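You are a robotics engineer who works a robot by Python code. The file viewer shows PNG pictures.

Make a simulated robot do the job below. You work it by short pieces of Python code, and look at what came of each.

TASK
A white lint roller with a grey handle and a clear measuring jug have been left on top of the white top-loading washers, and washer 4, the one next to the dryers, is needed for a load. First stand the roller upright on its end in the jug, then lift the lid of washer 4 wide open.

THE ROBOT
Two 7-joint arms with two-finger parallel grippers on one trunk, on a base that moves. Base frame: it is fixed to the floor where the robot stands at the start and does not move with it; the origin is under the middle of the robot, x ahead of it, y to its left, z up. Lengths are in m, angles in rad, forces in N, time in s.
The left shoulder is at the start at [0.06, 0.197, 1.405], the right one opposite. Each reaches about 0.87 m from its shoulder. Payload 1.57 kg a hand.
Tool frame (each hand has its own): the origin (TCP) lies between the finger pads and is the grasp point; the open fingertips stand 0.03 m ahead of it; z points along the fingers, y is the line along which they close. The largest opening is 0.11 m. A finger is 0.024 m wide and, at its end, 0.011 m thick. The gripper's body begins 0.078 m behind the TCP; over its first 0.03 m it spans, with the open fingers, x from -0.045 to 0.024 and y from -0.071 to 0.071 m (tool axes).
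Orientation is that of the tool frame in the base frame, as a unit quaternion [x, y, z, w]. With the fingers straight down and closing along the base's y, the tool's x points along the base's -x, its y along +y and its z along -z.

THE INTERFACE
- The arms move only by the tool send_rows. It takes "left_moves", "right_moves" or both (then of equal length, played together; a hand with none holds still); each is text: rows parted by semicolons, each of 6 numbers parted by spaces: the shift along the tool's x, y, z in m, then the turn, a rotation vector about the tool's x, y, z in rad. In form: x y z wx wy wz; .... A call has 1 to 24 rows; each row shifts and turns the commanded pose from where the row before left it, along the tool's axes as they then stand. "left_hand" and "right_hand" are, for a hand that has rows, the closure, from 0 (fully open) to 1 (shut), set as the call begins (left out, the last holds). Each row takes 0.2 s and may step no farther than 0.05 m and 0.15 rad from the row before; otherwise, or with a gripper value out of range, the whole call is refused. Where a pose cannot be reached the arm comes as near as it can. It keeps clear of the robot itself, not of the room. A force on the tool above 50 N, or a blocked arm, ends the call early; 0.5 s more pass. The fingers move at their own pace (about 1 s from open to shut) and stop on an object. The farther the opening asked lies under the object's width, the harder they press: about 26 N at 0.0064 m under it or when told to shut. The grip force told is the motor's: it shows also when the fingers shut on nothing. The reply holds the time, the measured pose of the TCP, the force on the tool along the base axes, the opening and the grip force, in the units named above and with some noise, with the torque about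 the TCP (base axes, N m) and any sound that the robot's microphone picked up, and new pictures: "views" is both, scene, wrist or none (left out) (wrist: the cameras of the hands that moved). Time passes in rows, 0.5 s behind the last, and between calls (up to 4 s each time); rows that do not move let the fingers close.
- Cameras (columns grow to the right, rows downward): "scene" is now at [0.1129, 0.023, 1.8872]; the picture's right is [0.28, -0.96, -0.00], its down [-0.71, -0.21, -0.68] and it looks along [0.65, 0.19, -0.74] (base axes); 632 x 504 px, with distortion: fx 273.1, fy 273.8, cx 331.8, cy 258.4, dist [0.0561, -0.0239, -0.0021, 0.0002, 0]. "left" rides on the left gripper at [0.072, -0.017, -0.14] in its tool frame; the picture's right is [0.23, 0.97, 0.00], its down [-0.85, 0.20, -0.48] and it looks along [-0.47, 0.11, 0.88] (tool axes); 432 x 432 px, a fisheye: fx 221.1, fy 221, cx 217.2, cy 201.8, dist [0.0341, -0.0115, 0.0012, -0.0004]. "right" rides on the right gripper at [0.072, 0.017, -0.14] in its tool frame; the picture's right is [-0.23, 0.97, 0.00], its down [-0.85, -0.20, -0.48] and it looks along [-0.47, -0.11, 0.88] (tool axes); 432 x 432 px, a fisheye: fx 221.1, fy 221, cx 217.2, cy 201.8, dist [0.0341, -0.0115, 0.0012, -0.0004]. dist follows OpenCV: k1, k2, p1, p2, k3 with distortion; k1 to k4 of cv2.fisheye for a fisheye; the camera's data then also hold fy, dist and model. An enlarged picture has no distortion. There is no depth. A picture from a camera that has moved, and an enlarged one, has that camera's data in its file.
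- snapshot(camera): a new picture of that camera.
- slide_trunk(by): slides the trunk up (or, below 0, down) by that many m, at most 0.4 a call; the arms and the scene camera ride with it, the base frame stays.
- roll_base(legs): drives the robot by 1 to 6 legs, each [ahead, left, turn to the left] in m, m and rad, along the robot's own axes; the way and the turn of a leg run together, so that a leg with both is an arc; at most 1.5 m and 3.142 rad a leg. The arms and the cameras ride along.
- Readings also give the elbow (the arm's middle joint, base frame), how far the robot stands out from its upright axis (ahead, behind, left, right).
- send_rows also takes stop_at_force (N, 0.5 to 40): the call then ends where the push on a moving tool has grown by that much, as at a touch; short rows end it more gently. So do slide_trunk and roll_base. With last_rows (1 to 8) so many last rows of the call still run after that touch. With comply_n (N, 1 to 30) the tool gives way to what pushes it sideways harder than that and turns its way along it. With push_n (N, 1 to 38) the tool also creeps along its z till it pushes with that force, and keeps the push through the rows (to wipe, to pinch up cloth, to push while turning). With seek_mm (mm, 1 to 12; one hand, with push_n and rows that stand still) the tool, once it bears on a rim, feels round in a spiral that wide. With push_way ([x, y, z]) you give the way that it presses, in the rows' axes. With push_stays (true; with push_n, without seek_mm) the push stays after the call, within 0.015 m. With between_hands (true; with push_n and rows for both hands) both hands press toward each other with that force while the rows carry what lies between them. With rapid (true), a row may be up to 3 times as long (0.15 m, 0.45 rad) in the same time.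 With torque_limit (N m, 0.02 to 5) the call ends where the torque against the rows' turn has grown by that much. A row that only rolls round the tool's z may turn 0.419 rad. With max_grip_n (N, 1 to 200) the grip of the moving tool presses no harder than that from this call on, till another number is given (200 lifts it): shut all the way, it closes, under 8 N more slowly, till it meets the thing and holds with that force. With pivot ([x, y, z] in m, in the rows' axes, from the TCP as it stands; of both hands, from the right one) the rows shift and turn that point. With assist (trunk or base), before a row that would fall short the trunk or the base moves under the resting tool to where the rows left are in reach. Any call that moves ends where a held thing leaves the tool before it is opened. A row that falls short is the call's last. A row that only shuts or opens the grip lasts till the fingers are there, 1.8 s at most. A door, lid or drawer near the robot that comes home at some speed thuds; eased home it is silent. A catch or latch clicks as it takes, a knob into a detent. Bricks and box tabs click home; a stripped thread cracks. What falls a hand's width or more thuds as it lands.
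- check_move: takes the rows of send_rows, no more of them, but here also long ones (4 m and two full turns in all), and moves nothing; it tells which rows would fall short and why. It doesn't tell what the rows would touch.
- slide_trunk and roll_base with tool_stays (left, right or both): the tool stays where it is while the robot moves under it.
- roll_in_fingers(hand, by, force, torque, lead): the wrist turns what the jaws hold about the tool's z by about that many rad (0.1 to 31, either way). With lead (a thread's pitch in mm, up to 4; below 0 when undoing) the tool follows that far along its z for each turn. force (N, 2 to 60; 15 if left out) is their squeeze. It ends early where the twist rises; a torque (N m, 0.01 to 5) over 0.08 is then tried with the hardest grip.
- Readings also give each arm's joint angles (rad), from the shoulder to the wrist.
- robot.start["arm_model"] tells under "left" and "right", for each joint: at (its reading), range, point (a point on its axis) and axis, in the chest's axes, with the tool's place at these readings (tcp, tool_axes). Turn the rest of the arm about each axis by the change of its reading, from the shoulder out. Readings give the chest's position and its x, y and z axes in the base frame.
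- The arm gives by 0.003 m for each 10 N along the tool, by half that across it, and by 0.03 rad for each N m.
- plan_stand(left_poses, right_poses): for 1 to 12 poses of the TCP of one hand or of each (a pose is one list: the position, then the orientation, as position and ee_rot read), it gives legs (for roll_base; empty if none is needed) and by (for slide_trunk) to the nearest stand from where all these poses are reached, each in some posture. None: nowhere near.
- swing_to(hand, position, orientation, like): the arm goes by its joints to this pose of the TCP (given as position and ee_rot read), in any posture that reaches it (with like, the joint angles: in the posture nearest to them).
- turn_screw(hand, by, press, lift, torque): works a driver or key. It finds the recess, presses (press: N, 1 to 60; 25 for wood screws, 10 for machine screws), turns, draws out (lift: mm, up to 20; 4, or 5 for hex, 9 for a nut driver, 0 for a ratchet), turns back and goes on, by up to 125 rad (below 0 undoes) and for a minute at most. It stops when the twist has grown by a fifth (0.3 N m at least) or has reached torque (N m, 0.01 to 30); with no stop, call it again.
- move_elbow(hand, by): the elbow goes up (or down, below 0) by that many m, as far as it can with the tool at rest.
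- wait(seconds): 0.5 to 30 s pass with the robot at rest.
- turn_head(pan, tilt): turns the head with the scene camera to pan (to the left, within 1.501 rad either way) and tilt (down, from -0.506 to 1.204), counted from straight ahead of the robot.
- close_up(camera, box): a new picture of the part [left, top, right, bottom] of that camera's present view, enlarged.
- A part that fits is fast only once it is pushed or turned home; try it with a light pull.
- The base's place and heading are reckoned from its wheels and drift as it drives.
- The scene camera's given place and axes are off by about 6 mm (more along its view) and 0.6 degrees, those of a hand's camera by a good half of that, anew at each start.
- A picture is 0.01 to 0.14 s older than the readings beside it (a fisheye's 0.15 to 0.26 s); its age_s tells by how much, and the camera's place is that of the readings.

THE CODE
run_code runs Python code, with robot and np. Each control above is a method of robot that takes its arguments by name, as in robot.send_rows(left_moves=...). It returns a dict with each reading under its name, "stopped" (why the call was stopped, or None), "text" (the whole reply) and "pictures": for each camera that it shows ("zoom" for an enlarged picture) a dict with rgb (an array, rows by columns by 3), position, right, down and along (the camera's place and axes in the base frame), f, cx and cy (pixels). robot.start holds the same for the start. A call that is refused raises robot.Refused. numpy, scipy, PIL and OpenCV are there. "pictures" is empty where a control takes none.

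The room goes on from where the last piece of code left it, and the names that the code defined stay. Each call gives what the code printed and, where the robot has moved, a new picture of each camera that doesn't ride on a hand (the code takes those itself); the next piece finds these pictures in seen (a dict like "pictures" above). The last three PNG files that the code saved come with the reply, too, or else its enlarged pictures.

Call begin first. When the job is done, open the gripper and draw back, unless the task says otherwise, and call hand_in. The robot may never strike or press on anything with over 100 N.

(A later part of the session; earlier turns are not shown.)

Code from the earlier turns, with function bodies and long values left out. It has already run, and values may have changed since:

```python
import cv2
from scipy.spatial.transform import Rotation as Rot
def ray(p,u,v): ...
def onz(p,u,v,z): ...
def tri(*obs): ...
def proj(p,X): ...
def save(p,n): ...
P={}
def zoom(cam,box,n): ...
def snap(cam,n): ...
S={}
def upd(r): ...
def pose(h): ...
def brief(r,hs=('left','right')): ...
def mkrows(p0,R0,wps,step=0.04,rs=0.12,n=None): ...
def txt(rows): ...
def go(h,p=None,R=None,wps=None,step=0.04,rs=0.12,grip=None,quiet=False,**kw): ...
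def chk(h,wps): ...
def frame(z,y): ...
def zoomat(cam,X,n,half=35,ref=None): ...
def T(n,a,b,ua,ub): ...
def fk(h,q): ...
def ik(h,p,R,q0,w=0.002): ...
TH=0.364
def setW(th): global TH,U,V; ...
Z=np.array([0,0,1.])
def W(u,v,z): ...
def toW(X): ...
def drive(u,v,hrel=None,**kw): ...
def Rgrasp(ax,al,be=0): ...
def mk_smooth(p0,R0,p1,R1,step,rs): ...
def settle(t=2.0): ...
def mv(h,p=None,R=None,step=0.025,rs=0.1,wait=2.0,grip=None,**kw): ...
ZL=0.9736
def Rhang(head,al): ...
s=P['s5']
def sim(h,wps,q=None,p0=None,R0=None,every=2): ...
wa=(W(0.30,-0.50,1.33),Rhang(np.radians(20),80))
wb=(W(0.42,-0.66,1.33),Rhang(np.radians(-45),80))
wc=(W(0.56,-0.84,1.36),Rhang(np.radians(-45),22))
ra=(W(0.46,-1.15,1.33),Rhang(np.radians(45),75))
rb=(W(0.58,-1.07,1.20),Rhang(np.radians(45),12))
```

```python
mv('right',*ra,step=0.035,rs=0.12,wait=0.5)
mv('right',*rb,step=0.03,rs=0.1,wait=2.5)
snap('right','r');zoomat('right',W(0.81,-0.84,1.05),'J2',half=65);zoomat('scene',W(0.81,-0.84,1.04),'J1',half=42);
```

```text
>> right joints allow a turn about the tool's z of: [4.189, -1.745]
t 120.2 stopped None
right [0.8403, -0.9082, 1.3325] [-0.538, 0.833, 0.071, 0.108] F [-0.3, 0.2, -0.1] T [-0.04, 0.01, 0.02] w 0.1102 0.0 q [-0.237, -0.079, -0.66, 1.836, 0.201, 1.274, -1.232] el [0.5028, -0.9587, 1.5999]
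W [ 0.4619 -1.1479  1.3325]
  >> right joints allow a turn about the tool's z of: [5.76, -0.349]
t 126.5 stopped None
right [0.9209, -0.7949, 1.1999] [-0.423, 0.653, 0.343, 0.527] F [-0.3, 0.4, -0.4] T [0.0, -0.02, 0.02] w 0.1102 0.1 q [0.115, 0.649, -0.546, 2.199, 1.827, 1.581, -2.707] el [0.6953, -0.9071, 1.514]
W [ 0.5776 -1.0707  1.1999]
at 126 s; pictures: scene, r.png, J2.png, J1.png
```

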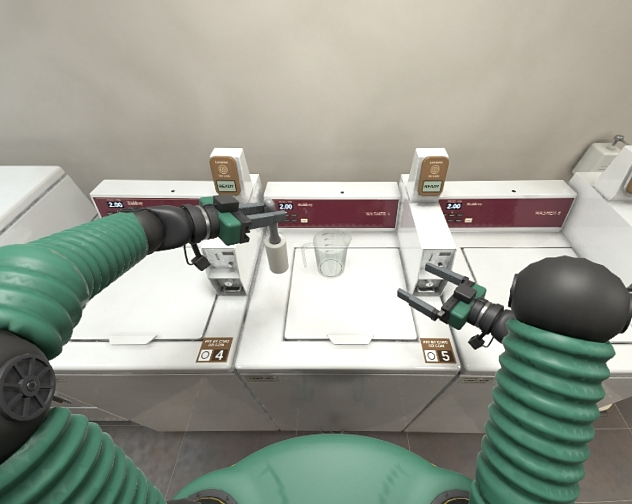

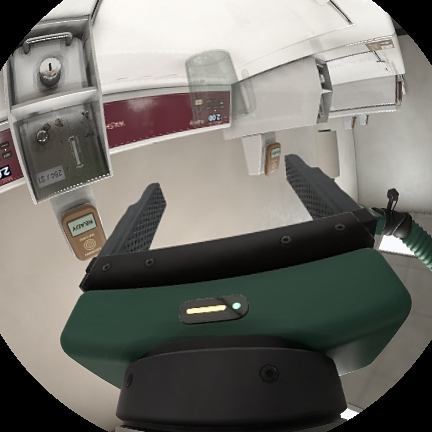

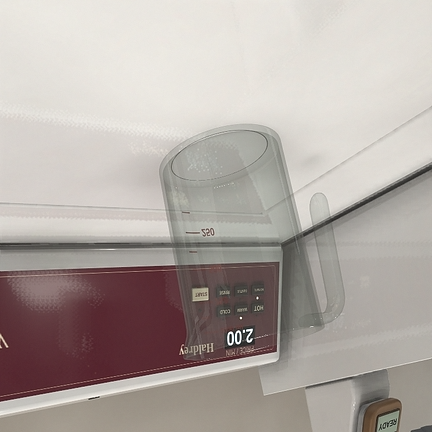

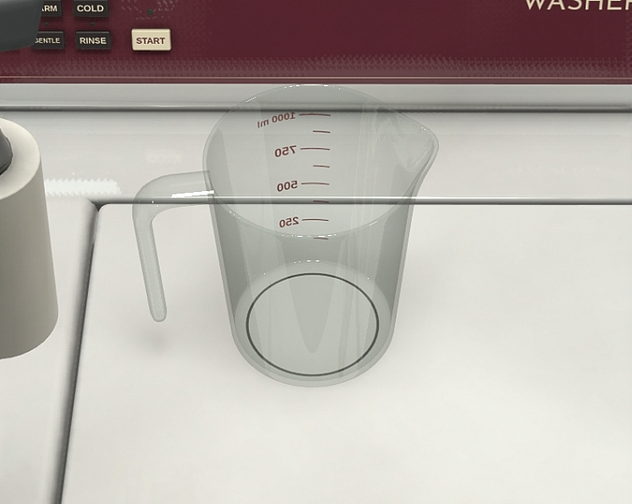

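```python
jc,e=tri((P['J1'],312.5,324),(P['J2'],219,154.5));print('ring',toW(jc),e)
print(toW(onz(P['J1'],312.5,324,ZL+0.003)),toW(onz(P['J2'],219,154.5,ZL+0.003)))
print('ring d',np.linalg.norm(onz(P['J1'],247,324,jc[2])-onz(P['J1'],378,324,jc[2])),'outer',np.linalg.norm(onz(P['J1'],231,324,jc[2])-onz(P['J1'],394,324,jc[2])))
for z in (1.11,1.12,1.13,1.14): 
    a=onz(P['J1'],312,86,z);b=onz(P['J1'],312,238,z);print(z,toW((a+b)/2),np.linalg.norm(a-b),toW(onz(P['J1'],204,160,z)))
def upright(p,X,n,f=1200,size=(640,720)):
    o=np.array(p['position']);d=np.array(X)-o;dh=d.copy();dh[2]=0;L=np.linalg.norm(dh);al=dh/L;dn=-Z;rt=np.cross(dn,al)
    cx=size[0]/2;cy=size[1]/2+f*d[2]/L
    uu,vv=np.meshgrid(np.arange(size[0]),np.arange(size[1]))
    D=((uu-cx)/f)[...,None]*rt+((vv-cy)/f)[...,None]*dn+al
    m=proj(p,D.reshape(-1,3)+o).reshape(size[1],size[0],2).astype(np.float32)
    q=dict(rgb=cv2.remap(p['rgb'],m[...,0],m[...,1],cv2.INTER_CUBIC),position=o,right=rt,down=dn,along=al,f=f,cx=cx,cy=cy);P[n]=q;save(q,n);return q
JC=W(0.806,-0.842,ZL)
mv('left',W(0.76,-0.83,1.35),wc[1],wait=2.5)
Xr=W(0.765,-0.835,1.27)
p=zoomat('right',Xr,'K0',half=85);upright(p,Xr,'K1',f=1000)
zoomat('scene',Xr,'K2',half=42);
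```

```text
ring [ 0.7975 -0.8366  0.9832] [0.0048, 0.0048]
[ 0.8084 -0.8384  0.9766] [ 0.8013 -0.8275  0.9766]
ring d 0.08000956874090495 outer 0.09955389088180784
1.11 [ 0.8191 -0.8382  1.11  ] 0.11920606418477912 [ 0.8168 -0.7779  1.11  ]
1.12 [ 0.8092 -0.8384  1.12  ] 0.11738529033133828 [ 0.8069 -0.7791  1.12  ]
1.13 [ 0.7993 -0.8387  1.13  ] 0.115564516477897 [ 0.7971 -0.7803  1.13  ]
1.14 [ 0.7894 -0.839   1.14  ] 0.1137437426244561 [ 0.7872 -0.7815  1.14  ]
  >> left joints allow a turn about the tool's z of: [2.967, -4.712]
t 131.6 stopped None
left [1.006, -0.506, 1.3501] [0.174, 0.809, -0.119, 0.549] F [0.7, 0.1, -1.5] T [0.0, 0.01, 0.0] w 0.0294 25.7 q [0.11, 0.546, 0.223, 1.445, 1.356, 0.628, -1.751] el [0.5114, -0.4916, 1.5323]
W [ 0.7599 -0.831   1.3501]
at 132 s; pictures: scene, K0.png, K1.png, K2.png
```

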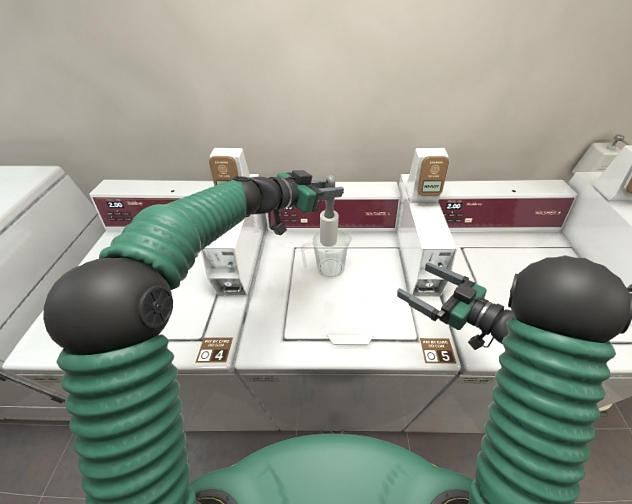

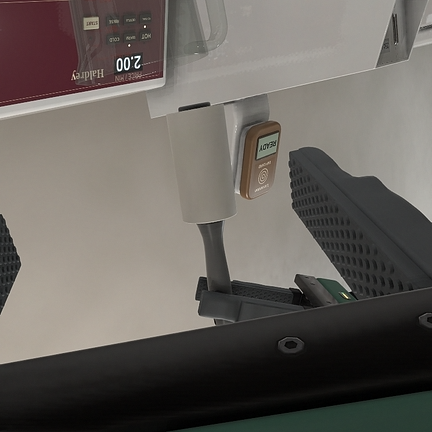

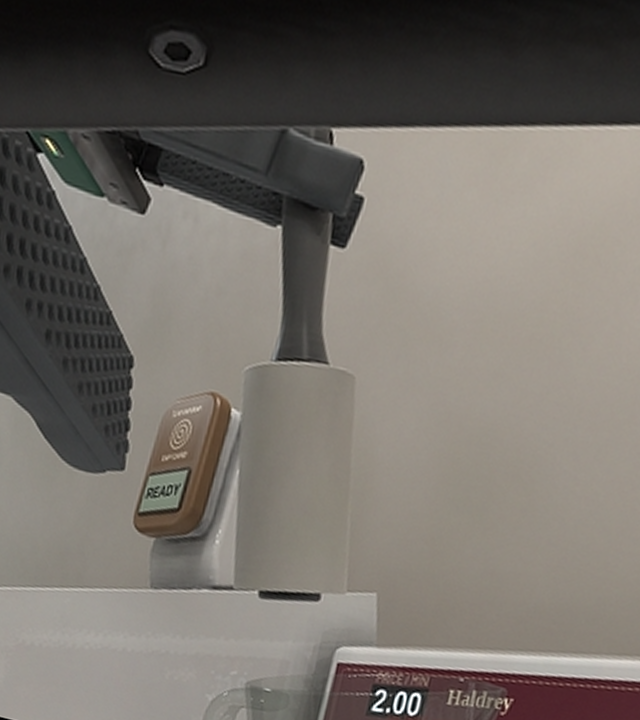

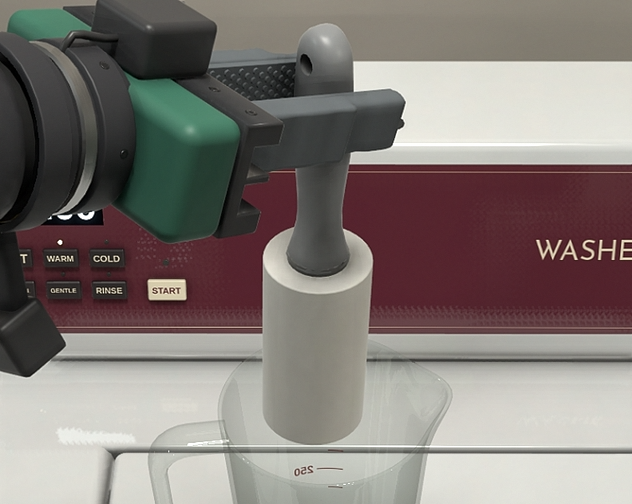

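```python
def midplane(p,L,Rr):
    def nrm(a,b):
        n=np.cross(ray(p,*a)[1],ray(p,*b)[1]);return n/np.linalg.norm(n)
    n=nrm(*L)+nrm(*Rr);return np.array(p['position']),n/np.linalg.norm(n)
def axis2(m1,m2,z):
    d=np.cross(m1[1],m2[1]);d/=np.linalg.norm(d);d*=np.sign(d[2])
    X=np.linalg.solve(np.array([m1[1],m2[1],Z]),[m1[0]@m1[1],m2[0]@m2[1],z]);return X,d
m1=midplane(P['K1'],((243,375),(234,588)),((355,378),(346,592)))
m2=midplane(P['K2'],((263,275),(263,412)),((372,277),(364,415)))
X,d=axis2(m1,m2,1.17);print(toW(X),toW(d))
pl,Rl=pose('left');print('axis in tool',Rl.inv().apply(d),'pt at tcp height',Rl.inv().apply(X+d*(1.345-1.17)-pl))
o,dd=ray(P['K1'],289,600);t=((X-o)[:2]@dd[:2])/(dd[:2]@dd[:2]);print('cap bottom',toW(o+t*dd))
print('cam',toW(P['K1']['position']),toW(P['K2']['position']))
zoomat('right',W(0.765,-0.835,1.22),'K0',half=40);upright(P['K0'],W(0.765,-0.835,1.22),'K3',f=2400)
zoomat('scene',W(0.765,-0.835,1.22),'K4',half=26);
```

```text
[ 0.7486 -0.8336  1.17  ] [ 0.0301 -0.0295  0.9991]
axis in tool [-0.9441 -0.0009 -0.3296] pt at tcp height [ 0.0045 -0.0098  0.0031]
cap bottom [ 0.7481 -0.8332  1.1614]
cam [ 0.4586 -1.1676  1.16  ] [ 0.1708 -0.8567  1.7646]
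at 132 s; pictures: K0.png, K3.png, K4.png
```

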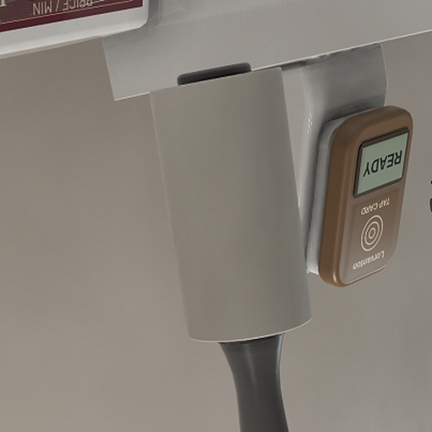

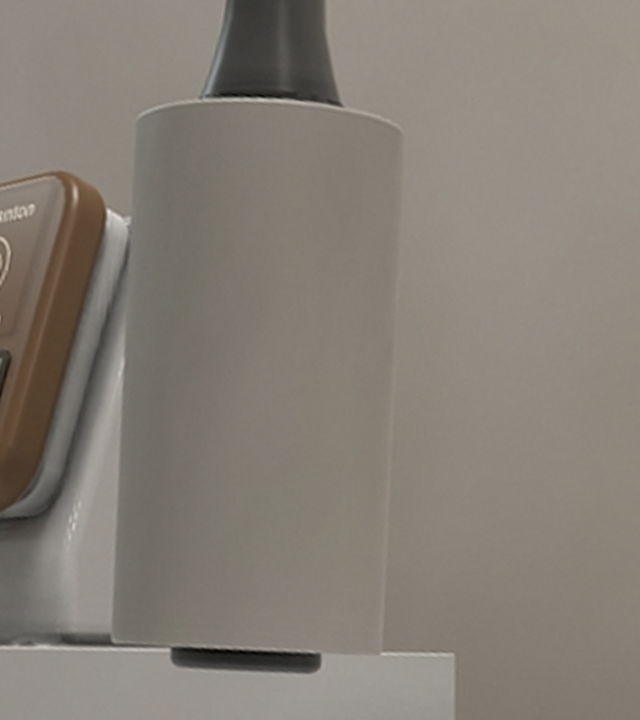

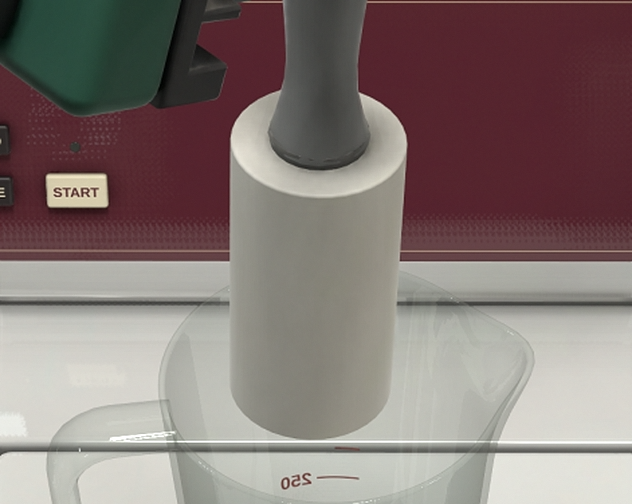

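```python
a_t=Rl.inv().apply(d);cap_t=Rl.inv().apply(o+t*dd-pl);print(cap_t)
Rv=Rhang(np.radians(-45),19.3);print(toW(Rv.apply(a_t)))
def tcp_for(u,v,z): return W(u,v,z)-Rv.apply(cap_t)
print(toW(tcp_for(0.7995,-0.8365,0.978)))
chk('left',[(tcp_for(0.7995,-0.8365,1.15),Rv),(tcp_for(0.7995,-0.8365,0.97),Rv)])
mv('left',tcp_for(0.7995,-0.8365,1.15),Rv,step=0.012,wait=1.5)
mv('left',tcp_for(0.7995,-0.8365,1.07),Rv,step=0.006,stop_at_force=3,wait=2)
Xr=W(0.80,-0.836,1.10)
p=zoomat('right',Xr,'K0',half=70);upright(p,Xr,'K1',f=1300)
zoomat('scene',Xr,'K2',half=42);snap('left','l');
```

```text
[ 0.1779 -0.0097  0.0633]
[ 0.0001 -0.0014  1.    ]
[ 0.8057 -0.829   1.1668]
every row is in reach
  >> left joints allow a turn about the tool's z of: [2.618, -4.712]
t 135.0 stopped None
left [1.0477, -0.4882, 1.3385] [0.169, 0.8, -0.117, 0.563] F [0.2, 0.0, -1.4] T [0.0, 0.03, -0.02] w 0.0294 25.9 q [0.091, 0.707, 0.216, 1.236, 1.323, 0.634, -1.717] el [0.5431, -0.4809, 1.496]
W [ 0.8052 -0.8292  1.3385]
t 139.7 stopped None
left [1.0484, -0.4878, 1.2602] [0.171, 0.799, -0.123, 0.564] F [0.1, -0.5, -1.8] T [0.01, 0.01, 0.0] w 0.0294 26.2 q [0.161, 0.826, 0.319, 1.318, 1.489, 0.586, -2.026] el [0.5564, -0.4548, 1.4693]
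  >> left joints allow a turn about the tool's z of: [2.618, -4.887]
t 141.7 stopped None
left [1.0485, -0.4879, 1.2601] [0.173, 0.798, -0.124, 0.564] F [-0.5, -0.5, -1.5] T [-0.02, 0.02, 0.02] w 0.0294 25.9 q [0.161, 0.826, 0.319, 1.318, 1.489, 0.586, -2.026] el [0.5561, -0.4561, 1.4706]
W [ 0.8061 -0.8292  1.2601]
at 142 s; pictures: scene, K1.png, K2.png, l.png
```

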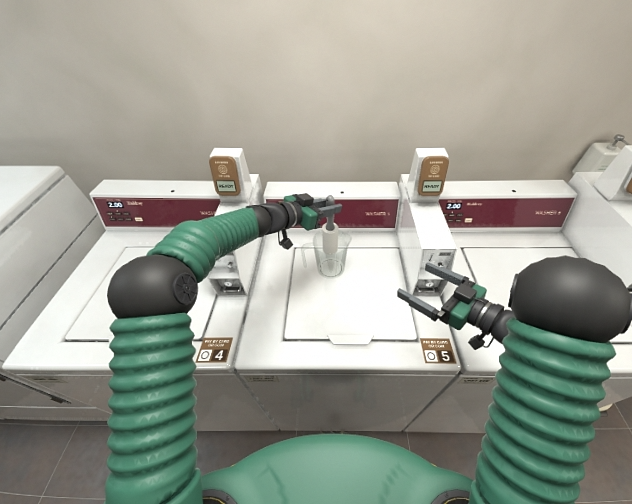

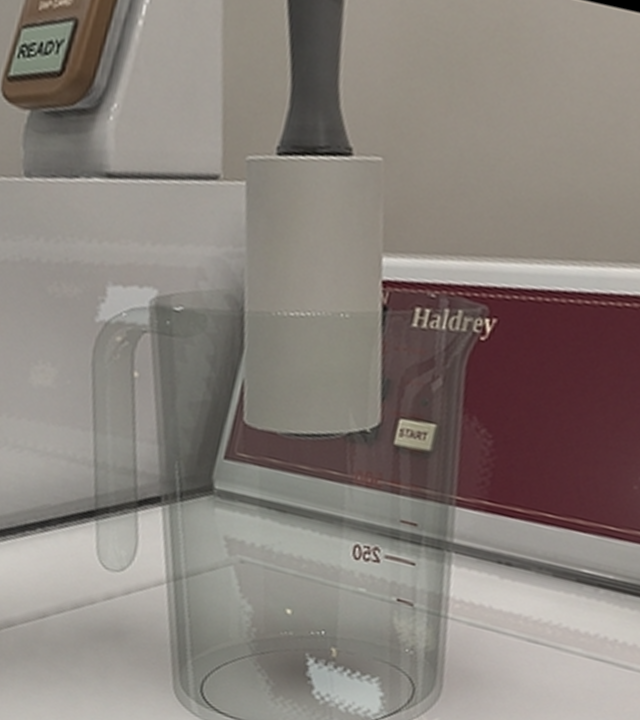

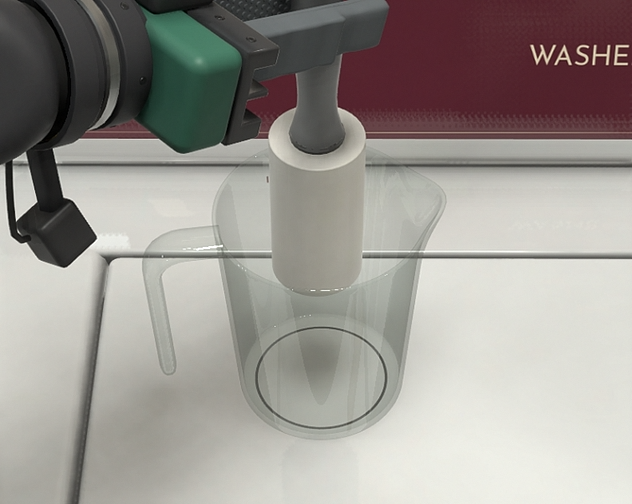

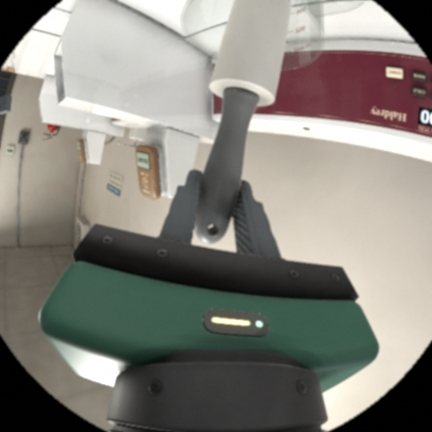

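```python
mv('left',tcp_for(0.7985,-0.8355,0.992),Rv,step=0.006,stop_at_force=3,wait=1.5)
p0,R0=pose('left')
r=go('left',p0-0.024*Z,Rv,step=0.001,stop_at_force=2.0)
brief(settle(1.5),('left',));print(toW(S['left_position']))
Xr=W(0.80,-0.836,1.08)
p=zoomat('right',Xr,'K0',half=70);upright(p,Xr,'K1',f=1300)
zoomat('scene',Xr,'K2',half=42);snap('left','l');
```

```text
t 147.4 stopped None
left [1.0474, -0.4881, 1.1806] [0.169, 0.796, -0.119, 0.569] F [0.3, -0.5, -2.1] T [0.0, 0.01, 0.02] w 0.0294 26.2 q [0.187, 0.974, 0.361, 1.347, 1.689, 0.578, -2.346] el [0.5734, -0.4379, 1.4291]
  >> left joints allow a turn about the tool's z of: [0.698, -5.236]
t 148.9 stopped None
left [1.0471, -0.4878, 1.1805] [0.168, 0.796, -0.118, 0.569] F [0.2, -0.2, -0.9] T [-0.01, 0.0, -0.01] w 0.0294 25.6 q [0.188, 0.974, 0.361, 1.349, 1.691, 0.578, -2.347] el [0.575, -0.4396, 1.4313]
W [ 0.8048 -0.8286  1.1805]
t 153.2 stopped stopped in row 19 (left hand): the force on the tool changed by as much as was asked; the commanded pose now lies on the row's line, as far along as the tool got
left [1.0464, -0.4884, 1.1648] [0.171, 0.797, -0.12, 0.567] F [1.2, 0.1, -0.8] T [0.04, -0.01, 0.01] w 0.0294 26.5 q [0.188, 1.007, 0.363, 1.337, 1.696, 0.583, -2.374] el [0.5773, -0.4342, 1.423]
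  >> left joints allow a turn about the tool's z of: [0.698, -5.236]
  >> stopped in row 19 (left hand): the force on the tool changed by as much as was asked; the commanded pose now lies on the row's line, as far along as the tool got
t 154.7 stopped None
left [1.0478, -0.4883, 1.164] [0.17, 0.797, -0.12, 0.567] F [-0.1, -0.6, -0.9] T [0.01, 0.0, -0.01] w 0.0294 25.8 q [0.187, 1.009, 0.363, 1.335, 1.698, 0.583, -2.374] el [0.5802, -0.4397, 1.4196]
[ 0.8053 -0.8293  1.164 ]
at 155 s; pictures: scene, K1.png, K2.png, l.png
```

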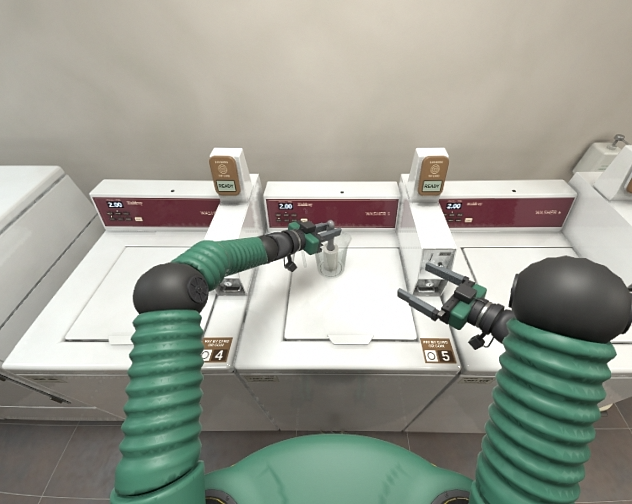

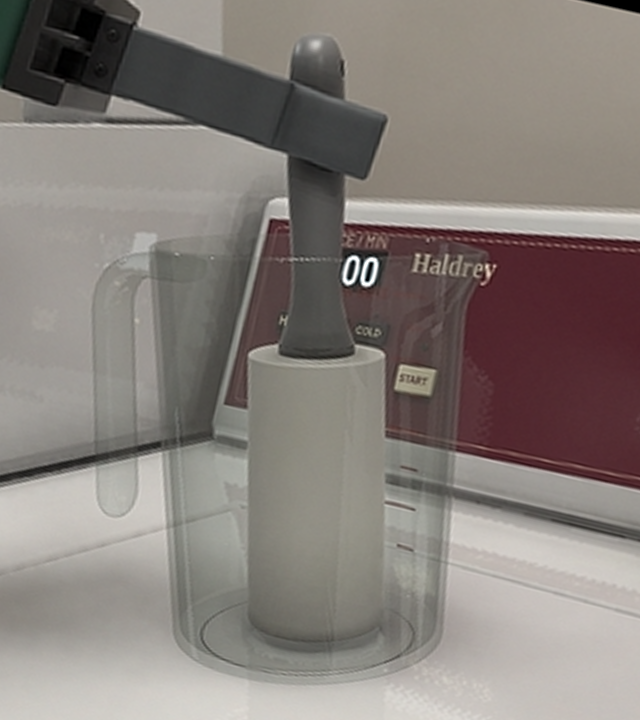

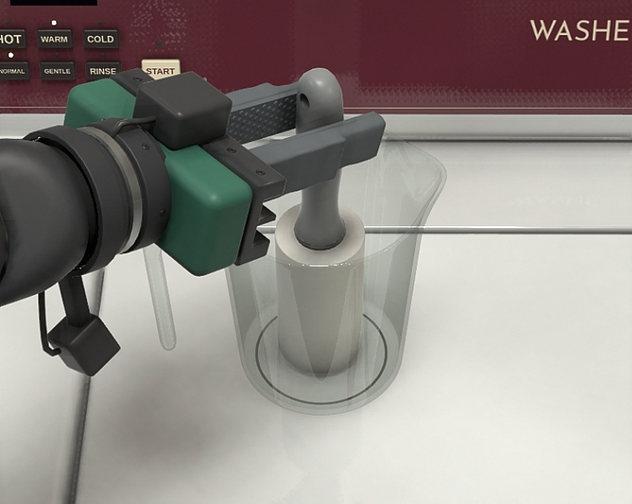

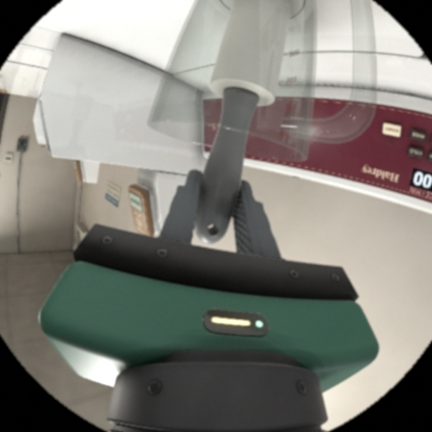

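```python
r=settle(3);print(r['left_force'])
if r['left_force'][2]<-0.7:
    p0,R0=pose('left');go('left',p0-0.0008*Z,R0,quiet=True);r=settle(3);print(r['left_force'],toW(r['left_position']))
```

```text
[0.1, -0.7, -1.1]
[1.4, -0.2, 1.8] [ 0.8039 -0.8283  1.1647]
at 161 s; pictures: scene
```

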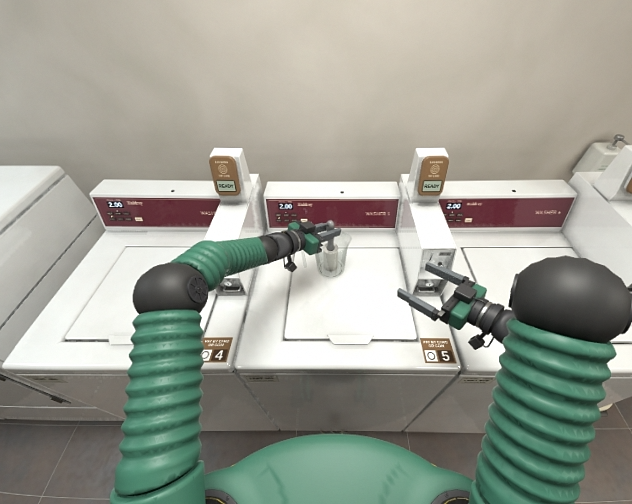

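```python
for c in (0.70,0.62,0.35):
    r=upd(robot.send_rows(left_moves='0 0 0 0 0 0;0 0 0 0 0 0',left_hand=c));r=settle(1);print(r['left_gripper_width'],r['left_force'],toW(r['left_position']))
settle(1.5)
p=zoomat('right',Xr,'K0',half=70);upright(p,Xr,'K1',f=1300)
zoomat('scene',Xr,'K2',half=42);snap('left','l');
```

```text
0.0334 [0.3, 0.8, -0.2] [ 0.8048 -0.8275  1.1627]
0.0415 [-0.6, 0.0, 0.5] [ 0.8054 -0.8296  1.1638]
0.0715 [-0.4, -0.5, 1.0] [ 0.8053 -0.8302  1.1627]
at 168 s; pictures: scene, K1.png, K2.png, l.png
```

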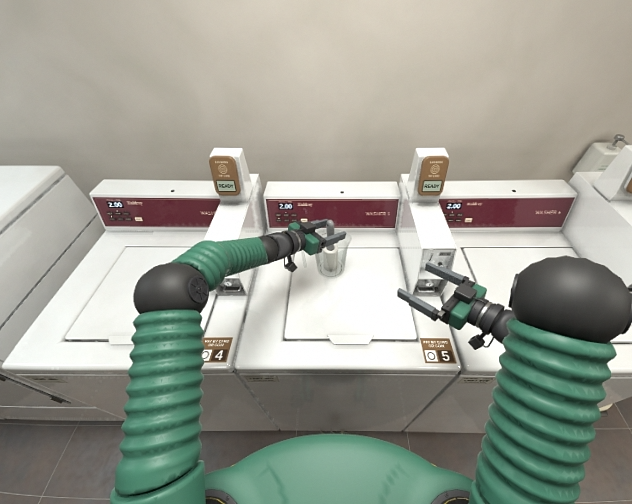

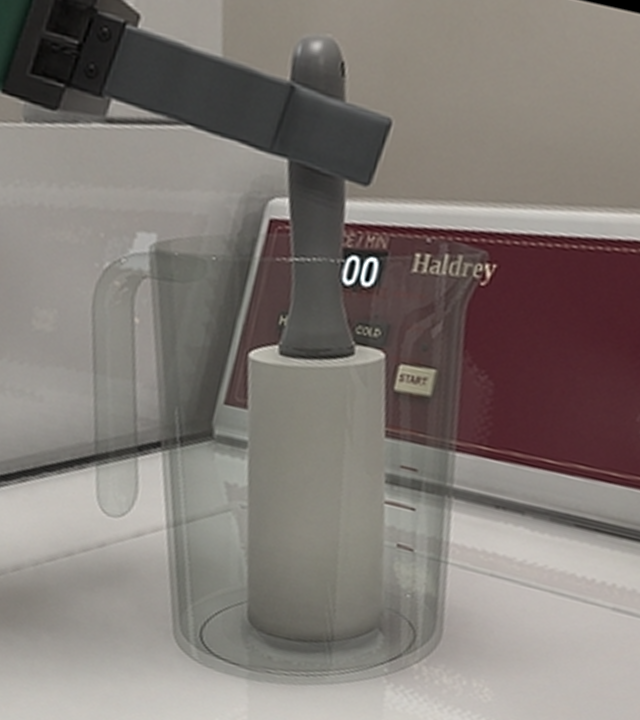

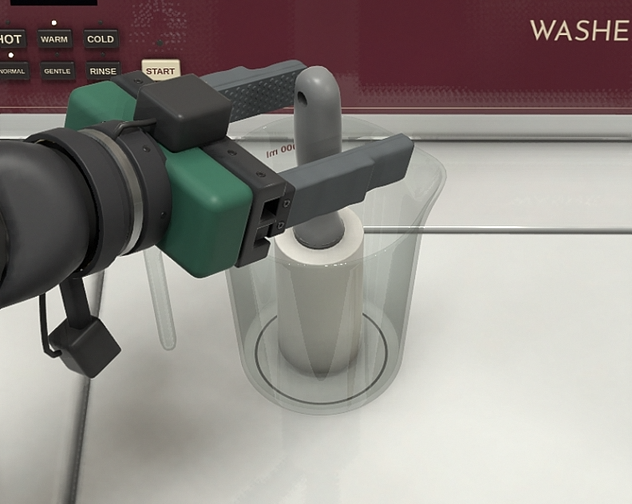

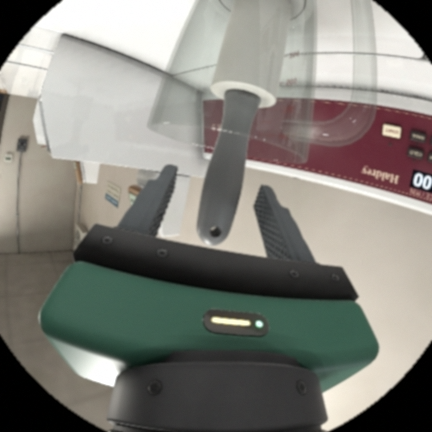

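```python
p0,R0=pose('left')
mv('left',p0-0.055*R0.apply([0,0,1])+0.04*Z,R0,step=0.008,wait=0.5)
mv('left',W(0.56,-0.78,1.33),R0,step=0.025,wait=2)
p=zoomat('right',Xr,'K0',half=70);upright(p,Xr,'K1',f=1300)
zoomat('scene',Xr,'K2',half=42);
zoomat('scene',W(0.52,-0.905,0.98),'K3',half=25);
```

```text
>> left joints allow a turn about the tool's z of: [0.698, -5.236]
t 171.8 stopped None
left [1.0003, -0.4656, 1.2229] [0.171, 0.796, -0.122, 0.567] F [-0.5, -0.3, 0.2] T [0.01, -0.04, 0.04] w 0.0715 0.0 q [0.291, 0.792, 0.367, 1.541, 1.662, 0.642, -2.318] el [0.5375, -0.4345, 1.477]
W [ 0.769  -0.7912  1.2229]
  >> left joints allow a turn about the tool's z of: [0.698, -5.236]
t 177.1 stopped None
left [0.7998, -0.5294, 1.3308] [0.17, 0.796, -0.121, 0.568] F [-1.2, 0.2, 0.9] T [0.02, 0.0, 0.02] w 0.0715 0.1 q [0.508, 0.003, 0.382, 2.309, 1.751, 0.883, -2.269] el [0.3688, -0.5587, 1.5936]
W [ 0.5589 -0.7795  1.3308]
at 177 s; pictures: scene, K1.png, K2.png, K3.png
```

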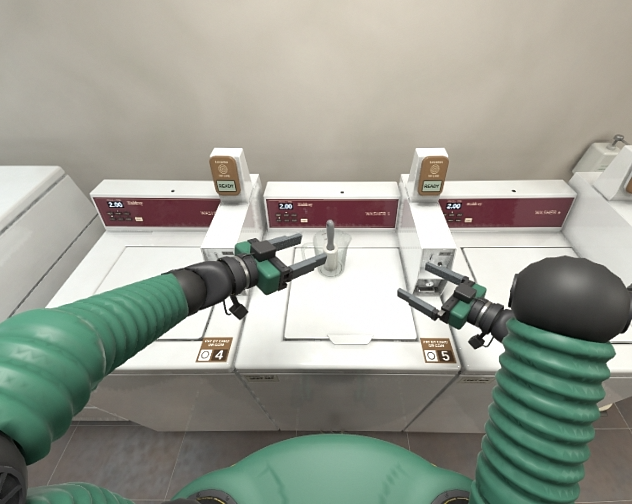

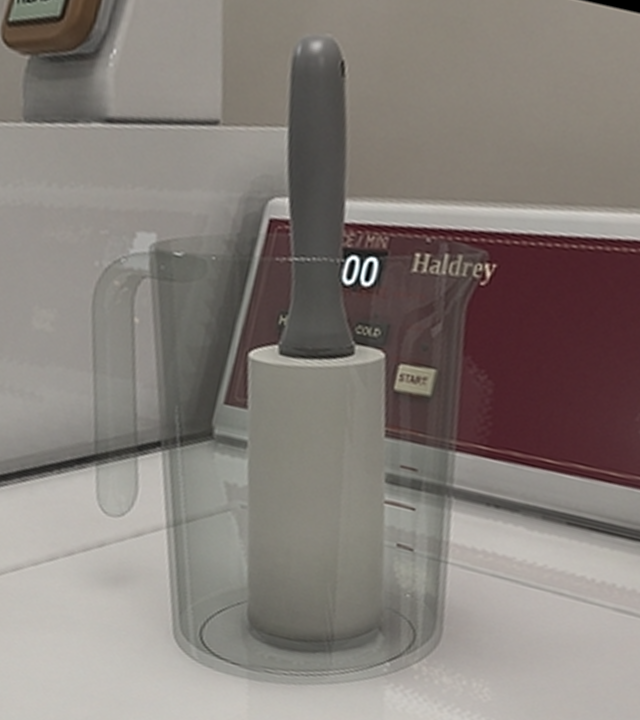

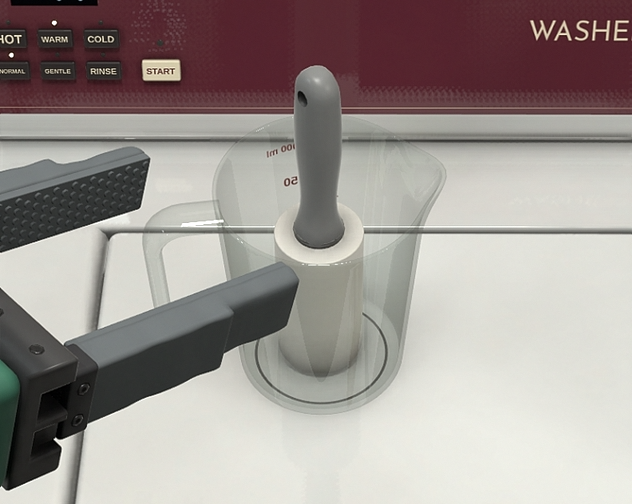

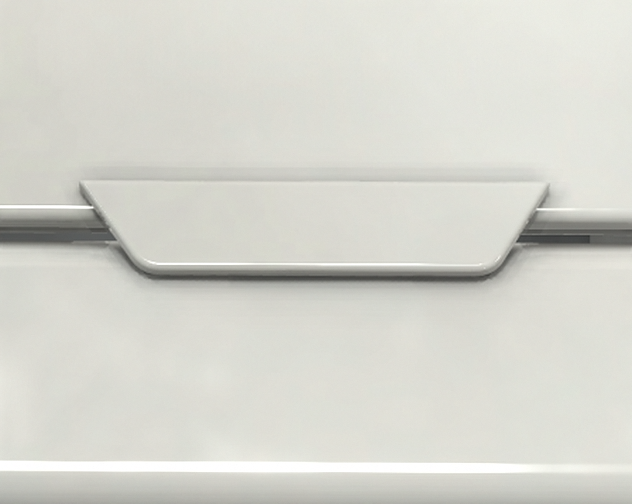

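```python
r=drive(-0.16,-0.86)
r=drive(-0.16,-0.33);settle(2);brief(settle(0.5))
print(toW(S['left_position']),toW(S['right_position']))
s=snap('scene','s6')
zoomat('scene',W(0.52,-0.26,0.98),'K3',half=60);snap('right','r');
```

```text
base W [-0.1622 -0.856 ] hrel 0.025000000000000022 None
base W [-0.1522 -0.3282] hrel 0.02300000000000002 None
t 185.6 stopped None
left [0.4167, -0.104, 1.3313] [0.169, 0.797, -0.12, 0.567] F [0.5, 0.5, 0.0] T [-0.03, -0.02, 0.02] w 0.0715 0.0 q [0.508, 0.003, 0.382, 2.309, 1.751, 0.883, -2.269] el [-0.0129, -0.1357, 1.5927]
right [0.5378, -0.3698, 1.1995] [-0.424, 0.652, 0.345, 0.526] F [0.1, -0.4, 0.3] T [0.03, 0.02, 0.0] w 0.1102 0.1 q [0.113, 0.648, -0.546, 2.197, 1.827, 1.58, -2.705] el [0.3125, -0.4804, 1.5145]
[ 0.3524 -0.2455  1.3313] [ 0.3709 -0.537   1.1995]
at 186 s; pictures: scene, s6.png, K3.png, r.png
```

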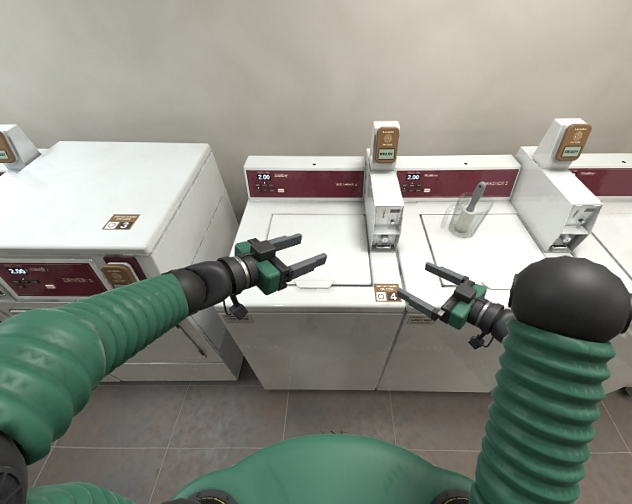

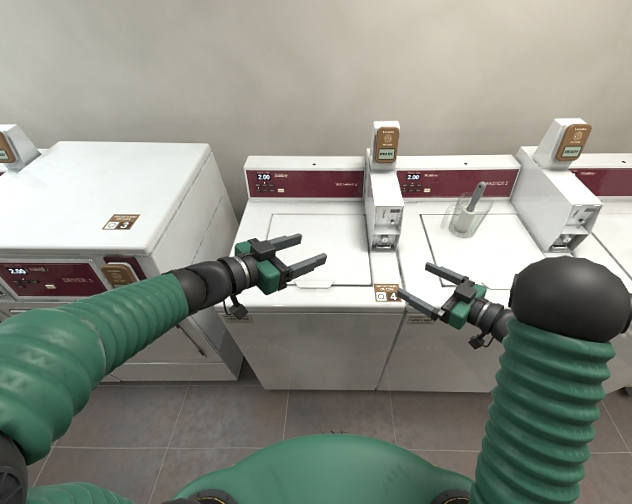

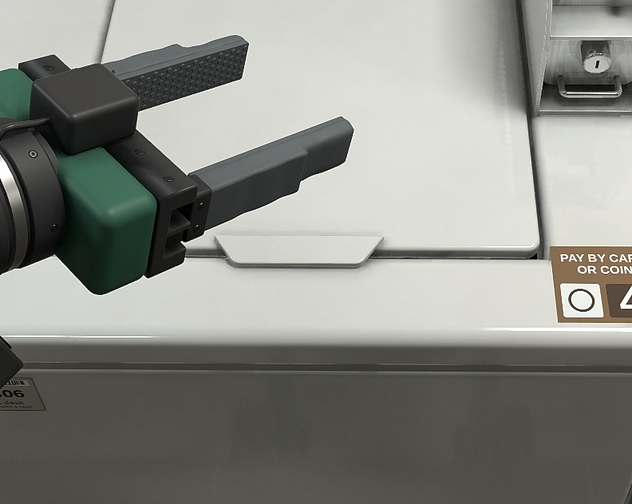

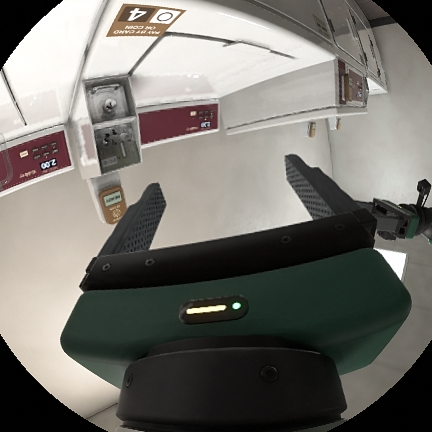

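```python
Rr=Rhang(np.radians(50),10)
chk('right',[(W(0.44,-0.40,1.045),Rr)])
sim('right',[(W(0.44,-0.40,1.045),Rr)])
mv('right',W(0.44,-0.40,1.045),Rr,step=0.02,stop_at_force=6,wait=2.5)
Xt=W(0.505,-0.262,0.98)
snap('right','r');p=zoomat('right',Xt,'K0',half=45);upright(p,Xt,'T1',f=1700,size=(800,500));
```

```text
every row is in reach
[ 0.1   0.68 -0.52  2.18  1.86  1.57 -2.72] 0.0 elbow [ 0.13 -0.56  1.5 ]
[ 0.04  0.89 -0.38  2.09  2.05  1.55 -2.83] 0.0 elbow [ 0.17 -0.54  1.45]
[-0.02  1.11 -0.26  1.9   2.19  1.5  -2.88] 0.0 elbow [ 0.21 -0.52  1.39]
[-0.03  1.14 -0.25  1.86  2.21  1.49 -2.89] 0.0 elbow [ 0.21 -0.51  1.38]
--
t 194.9 stopped None
right [0.5549, -0.217, 1.0464] [-0.444, 0.626, 0.37, 0.523] F [0.6, -0.9, 0.5] T [0.01, -0.01, -0.03] w 0.1102 0.0 q [-0.026, 1.129, -0.241, 1.881, 2.206, 1.482, -2.899] el [0.3736, -0.4048, 1.3842]
  >> right joints allow a turn about the tool's z of: [6.283, -0.349]
t 197.4 stopped None
right [0.5549, -0.217, 1.0467] [-0.444, 0.626, 0.37, 0.523] F [0.2, -0.8, -0.2] T [-0.01, -0.02, 0.01] w 0.1102 0.1 q [-0.026, 1.129, -0.241, 1.881, 2.206, 1.482, -2.899] el [0.3736, -0.4048, 1.3842]
W [ 0.4413 -0.4003  1.0467]
at 197 s; pictures: scene, r.png, K0.png, T1.png
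```

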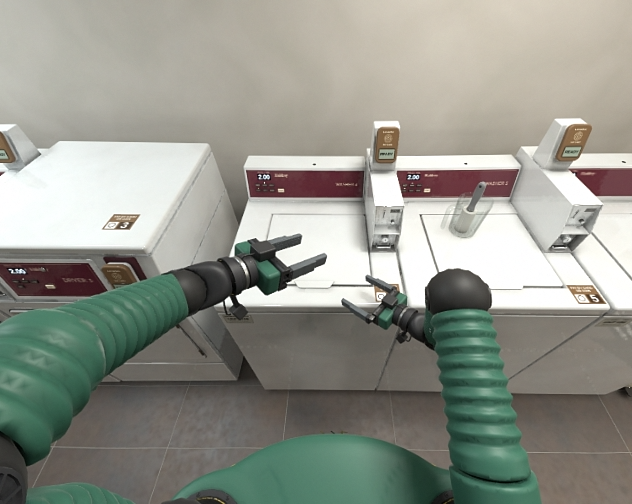

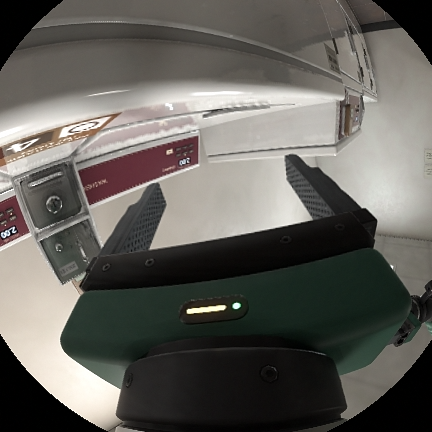

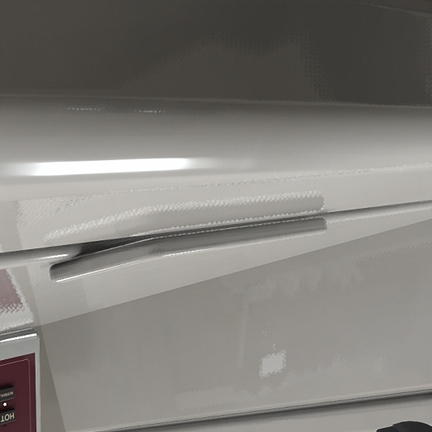

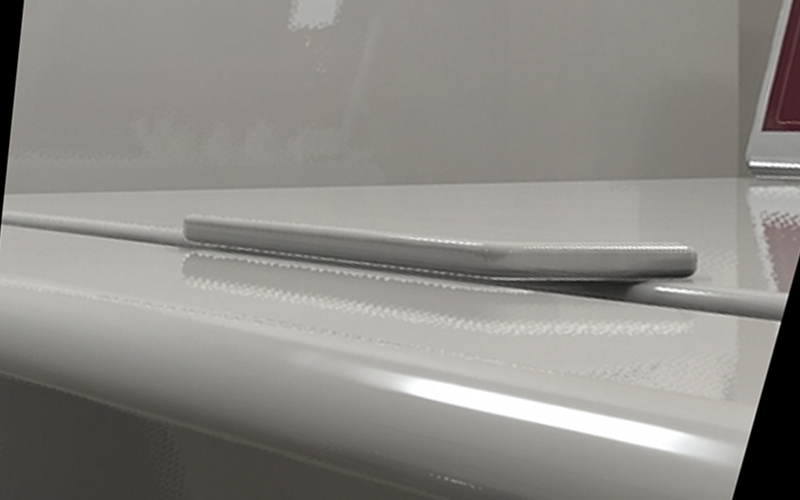

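```python
setW(0.382)
print('base',toW([*S['robot x, y, heading'][:2],0]),S['robot x, y, heading'][2]-TH)
s=P['K3']
for n,uv in dict(RL=(217,236),RR=(384,236),FL=(234,262),FR=(362,262)).items(): print(n,toW(onz(s,*uv,0.98)))
for n,uv in dict(edge=(450,247),edgeL=(200,247),corner=(538,247),front=(450,333)).items(): print(n,toW(onz(s,*uv,ZL)))
s=P['s6']
for n,uv in dict(BL=(271,214),BR=(366,215),f1=(240,308),f2=(590,308)).items(): print(n,toW(onz(s,*uv,ZL)))
def Rtab(tilt):
    a=np.radians(tilt);return frame(np.sin(a)*U-np.cos(a)*Z,np.cos(a)*U+np.sin(a)*Z)
print(toW(Rtab(0).apply([1,0,0])))
la=(W(0.39,-0.31,1.22),Rtab(0))
sim('left',[la])
rb2=(W(0.27,-0.51,1.07),Rhang(np.radians(47),12))
sim('right',[rb2]);chk('right',[rb2]);
```

```text
base [-0.1581 -0.3254  0.    ] 0.0050000000000000044
RL [ 0.5312 -0.1857  0.98  ]
RR [ 0.5323 -0.326   0.98  ]
FL [ 0.5048 -0.2023  0.98  ]
FR [ 0.5056 -0.3079  0.98  ]
edge [ 0.5261 -0.3815  0.9736]
edgeL [ 0.5243 -0.1714  0.9736]
corner [ 0.5267 -0.4555  0.9736]
front [ 0.4423 -0.3786  0.9736]
BL [ 0.9029 -0.0438  0.9736]
BR [ 0.9002 -0.4658  0.9736]
f1 [ 0.4253 -0.0157  0.9736]
f2 [ 0.4377 -1.1504  0.9736]
[-0.  1.  0.]
[ 0.5   0.02  0.39  2.29  1.73  0.86 -2.26] 0.0 elbow [-0.06 -0.12  1.6 ]
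[ 0.47  0.05  0.41  2.18  1.45  0.78 -2.09] 0.0 elbow [-0.05 -0.11  1.59]
[ 0.33  0.16  0.39  1.96  0.9   0.73 -1.7 ] 0.0 elbow [-0.02 -0.11  1.59]
[ 0.07  0.32  0.29  1.68  0.34  0.88 -1.31] 0.0 elbow [ 0.03 -0.12  1.57]
[-0.15  0.51  0.22  1.4   0.03  1.12 -1.16] 0.0 elbow [ 0.08 -0.16  1.54]
[-0.25  0.64  0.18  1.22 -0.1   1.28 -1.14] 0.0 elbow [ 0.11 -0.18  1.51]
[-0.27  0.65  0.18  1.19 -0.11  1.3  -1.14] 0.0 elbow [ 0.11 -0.19  1.51]
--
[-0.01  1.13 -0.25  1.91  2.19  1.5  -2.91] 0.0 elbow [ 0.2  -0.52  1.39]
[-0.08  1.13 -0.47  2.14  2.17  1.77 -2.97] 0.0 elbow [ 0.2  -0.51  1.39]
[-0.12  1.17 -0.7   2.29  2.07  1.98 -2.97] 0.0214 elbow [ 0.2  -0.5   1.38]
[-0.11  1.16 -0.72  2.31  2.03  1.98 -2.97] 0.028 elbow [ 0.2  -0.51  1.39]
--
right hand would fall short: row 1 (row 1: joint 6, 7 at its end (1 is at the shoulder); short by 0.037 m and 0.0 rad; another posture of the arm reaches the last pose; with assist the robot looks for a place from which the rows are in reach)
at 197 s; pictures: scene
```

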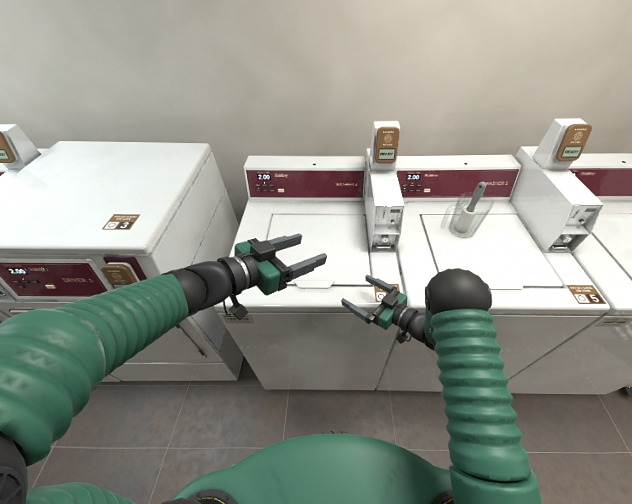

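```python
Rc=Rot.from_matrix(np.array(S['chest axes']).T);pc=np.array(S['chest position'])
q0=np.array(S['right_joint angles'])
for hd,tl,tp in [(50,30,(0.39,-0.46,1.03)),(60,30,(0.41,-0.48,1.03)),(65,28,(0.42,-0.50,1.03)),(60,20,(0.41,-0.48,1.04)),(70,30,(0.43,-0.50,1.03))]:
  for dz in (0,-0.08):
    p=W(*tp)-W(0.125,0.045,dz);R=Rhang(np.radians(hd),tl)
    q,e=ik('right',Rc.inv().apply(p-pc),Rc.inv()*R,q0);print(hd,tl,dz,q.round(2),round(e,4))
```

```text
50 30 0 [-0.28  1.21 -0.84  2.36  2.05  1.84 -2.97] 0.0
50 30 -0.08 [-0.01  0.66 -0.63  2.46  1.72  1.39 -2.94] 0.0
60 30 0 [-0.14  1.17 -0.8   2.14  1.82  1.75 -2.97] 0.0001
60 30 -0.08 [ 0.01  0.76 -0.68  2.22  1.55  1.5  -2.86] 0.0
65 28 0 [ 0.25  1.02 -0.45  1.98  1.51  1.47 -2.97] 0.0002
65 28 -0.08 [ 0.06  0.85 -0.69  2.07  1.48  1.61 -2.85] 0.0
60 20 0 [-0.11  1.29 -0.81  2.08  1.88  1.98 -2.97] 0.0069
60 20 -0.08 [ 0.11  0.84 -0.61  2.19  1.58  1.66 -2.94] 0.0
70 30 0 [ 0.08  1.1  -0.64  1.89  1.55  1.61 -2.92] 0.0
70 30 -0.08 [ 0.03  0.88 -0.7   1.97  1.43  1.62 -2.8 ] 0.0
at 197 s; pictures: none, as the robot has not moved
```

```python
mv('left',W(0.385,-0.30,1.27),Rtab(0),step=0.03,rs=0.11,wait=0.5)
mv('right',W(0.295,-0.545,1.115),Rhang(np.radians(65),28),step=0.025,wait=0.5)
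r=upd(robot.slide_trunk(by=-0.08))
r=drive(-0.033,-0.28);settle(2);brief(settle(0.5))
print(toW(S['left_position']),toW(S['right_position']))
Xt=W(0.515,-0.255,0.98)
snap('left','l');p=zoomat('right',Xt,'K0',half=45);upright(p,Xt,'T1',f=1900,size=(800,500));zoomat('left',Xt,'LA',half=70);
```

```text
>> left joints allow a turn about the tool's z of: [2.094, -3.316]
t 202.4 stopped None
left [0.4694, -0.1358, 1.2698] [0.558, 0.83, -0.001, 0.001] F [-0.2, 0.0, -0.4] T [0.0, 0.0, 0.02] w 0.0715 0.0 q [-0.168, 0.602, 0.325, 1.126, -0.182, 1.436, -1.114] el [0.1537, -0.1226, 1.5193]
W [ 0.3849 -0.301   1.2698]
  >> right joints allow a turn about the tool's z of: [5.76, -0.175]
t 206.5 stopped None
right [0.4755, -0.3956, 1.1114] [-0.588, 0.621, 0.357, 0.375] F [1.0, 0.2, 0.1] T [-0.01, -0.02, 0.01] w 0.1102 0.1 q [0.063, 0.829, -0.681, 2.087, 1.473, 1.602, -2.847] el [0.3431, -0.4592, 1.4741]
W [ 0.2938 -0.5443  1.1114]
base W [-0.033  -0.2747] hrel 0.009000000000000008 None
t 212.5 stopped None
left [0.5672, -0.0462, 1.1903] [0.562, 0.827, 0.0, 0.0] F [0.0, -0.3, -0.5] T [-0.02, -0.01, 0.01] w 0.0715 0.1 q [-0.166, 0.604, 0.33, 1.124, -0.187, 1.438, -1.121] el [0.2537, -0.0309, 1.4393]
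right [0.5726, -0.3058, 1.0325] [-0.588, 0.622, 0.356, 0.376] F [0.0, 0.4, 0.8] T [0.0, -0.01, 0.0] w 0.1102 0.0 q [0.056, 0.829, -0.688, 2.089, 1.477, 1.607, -2.847] el [0.444, -0.3681, 1.3965]
[ 0.5091 -0.2543  1.1903] [ 0.4173 -0.4972  1.0325]
at 212 s; pictures: scene, K0.png, T1.png, LA.png
```

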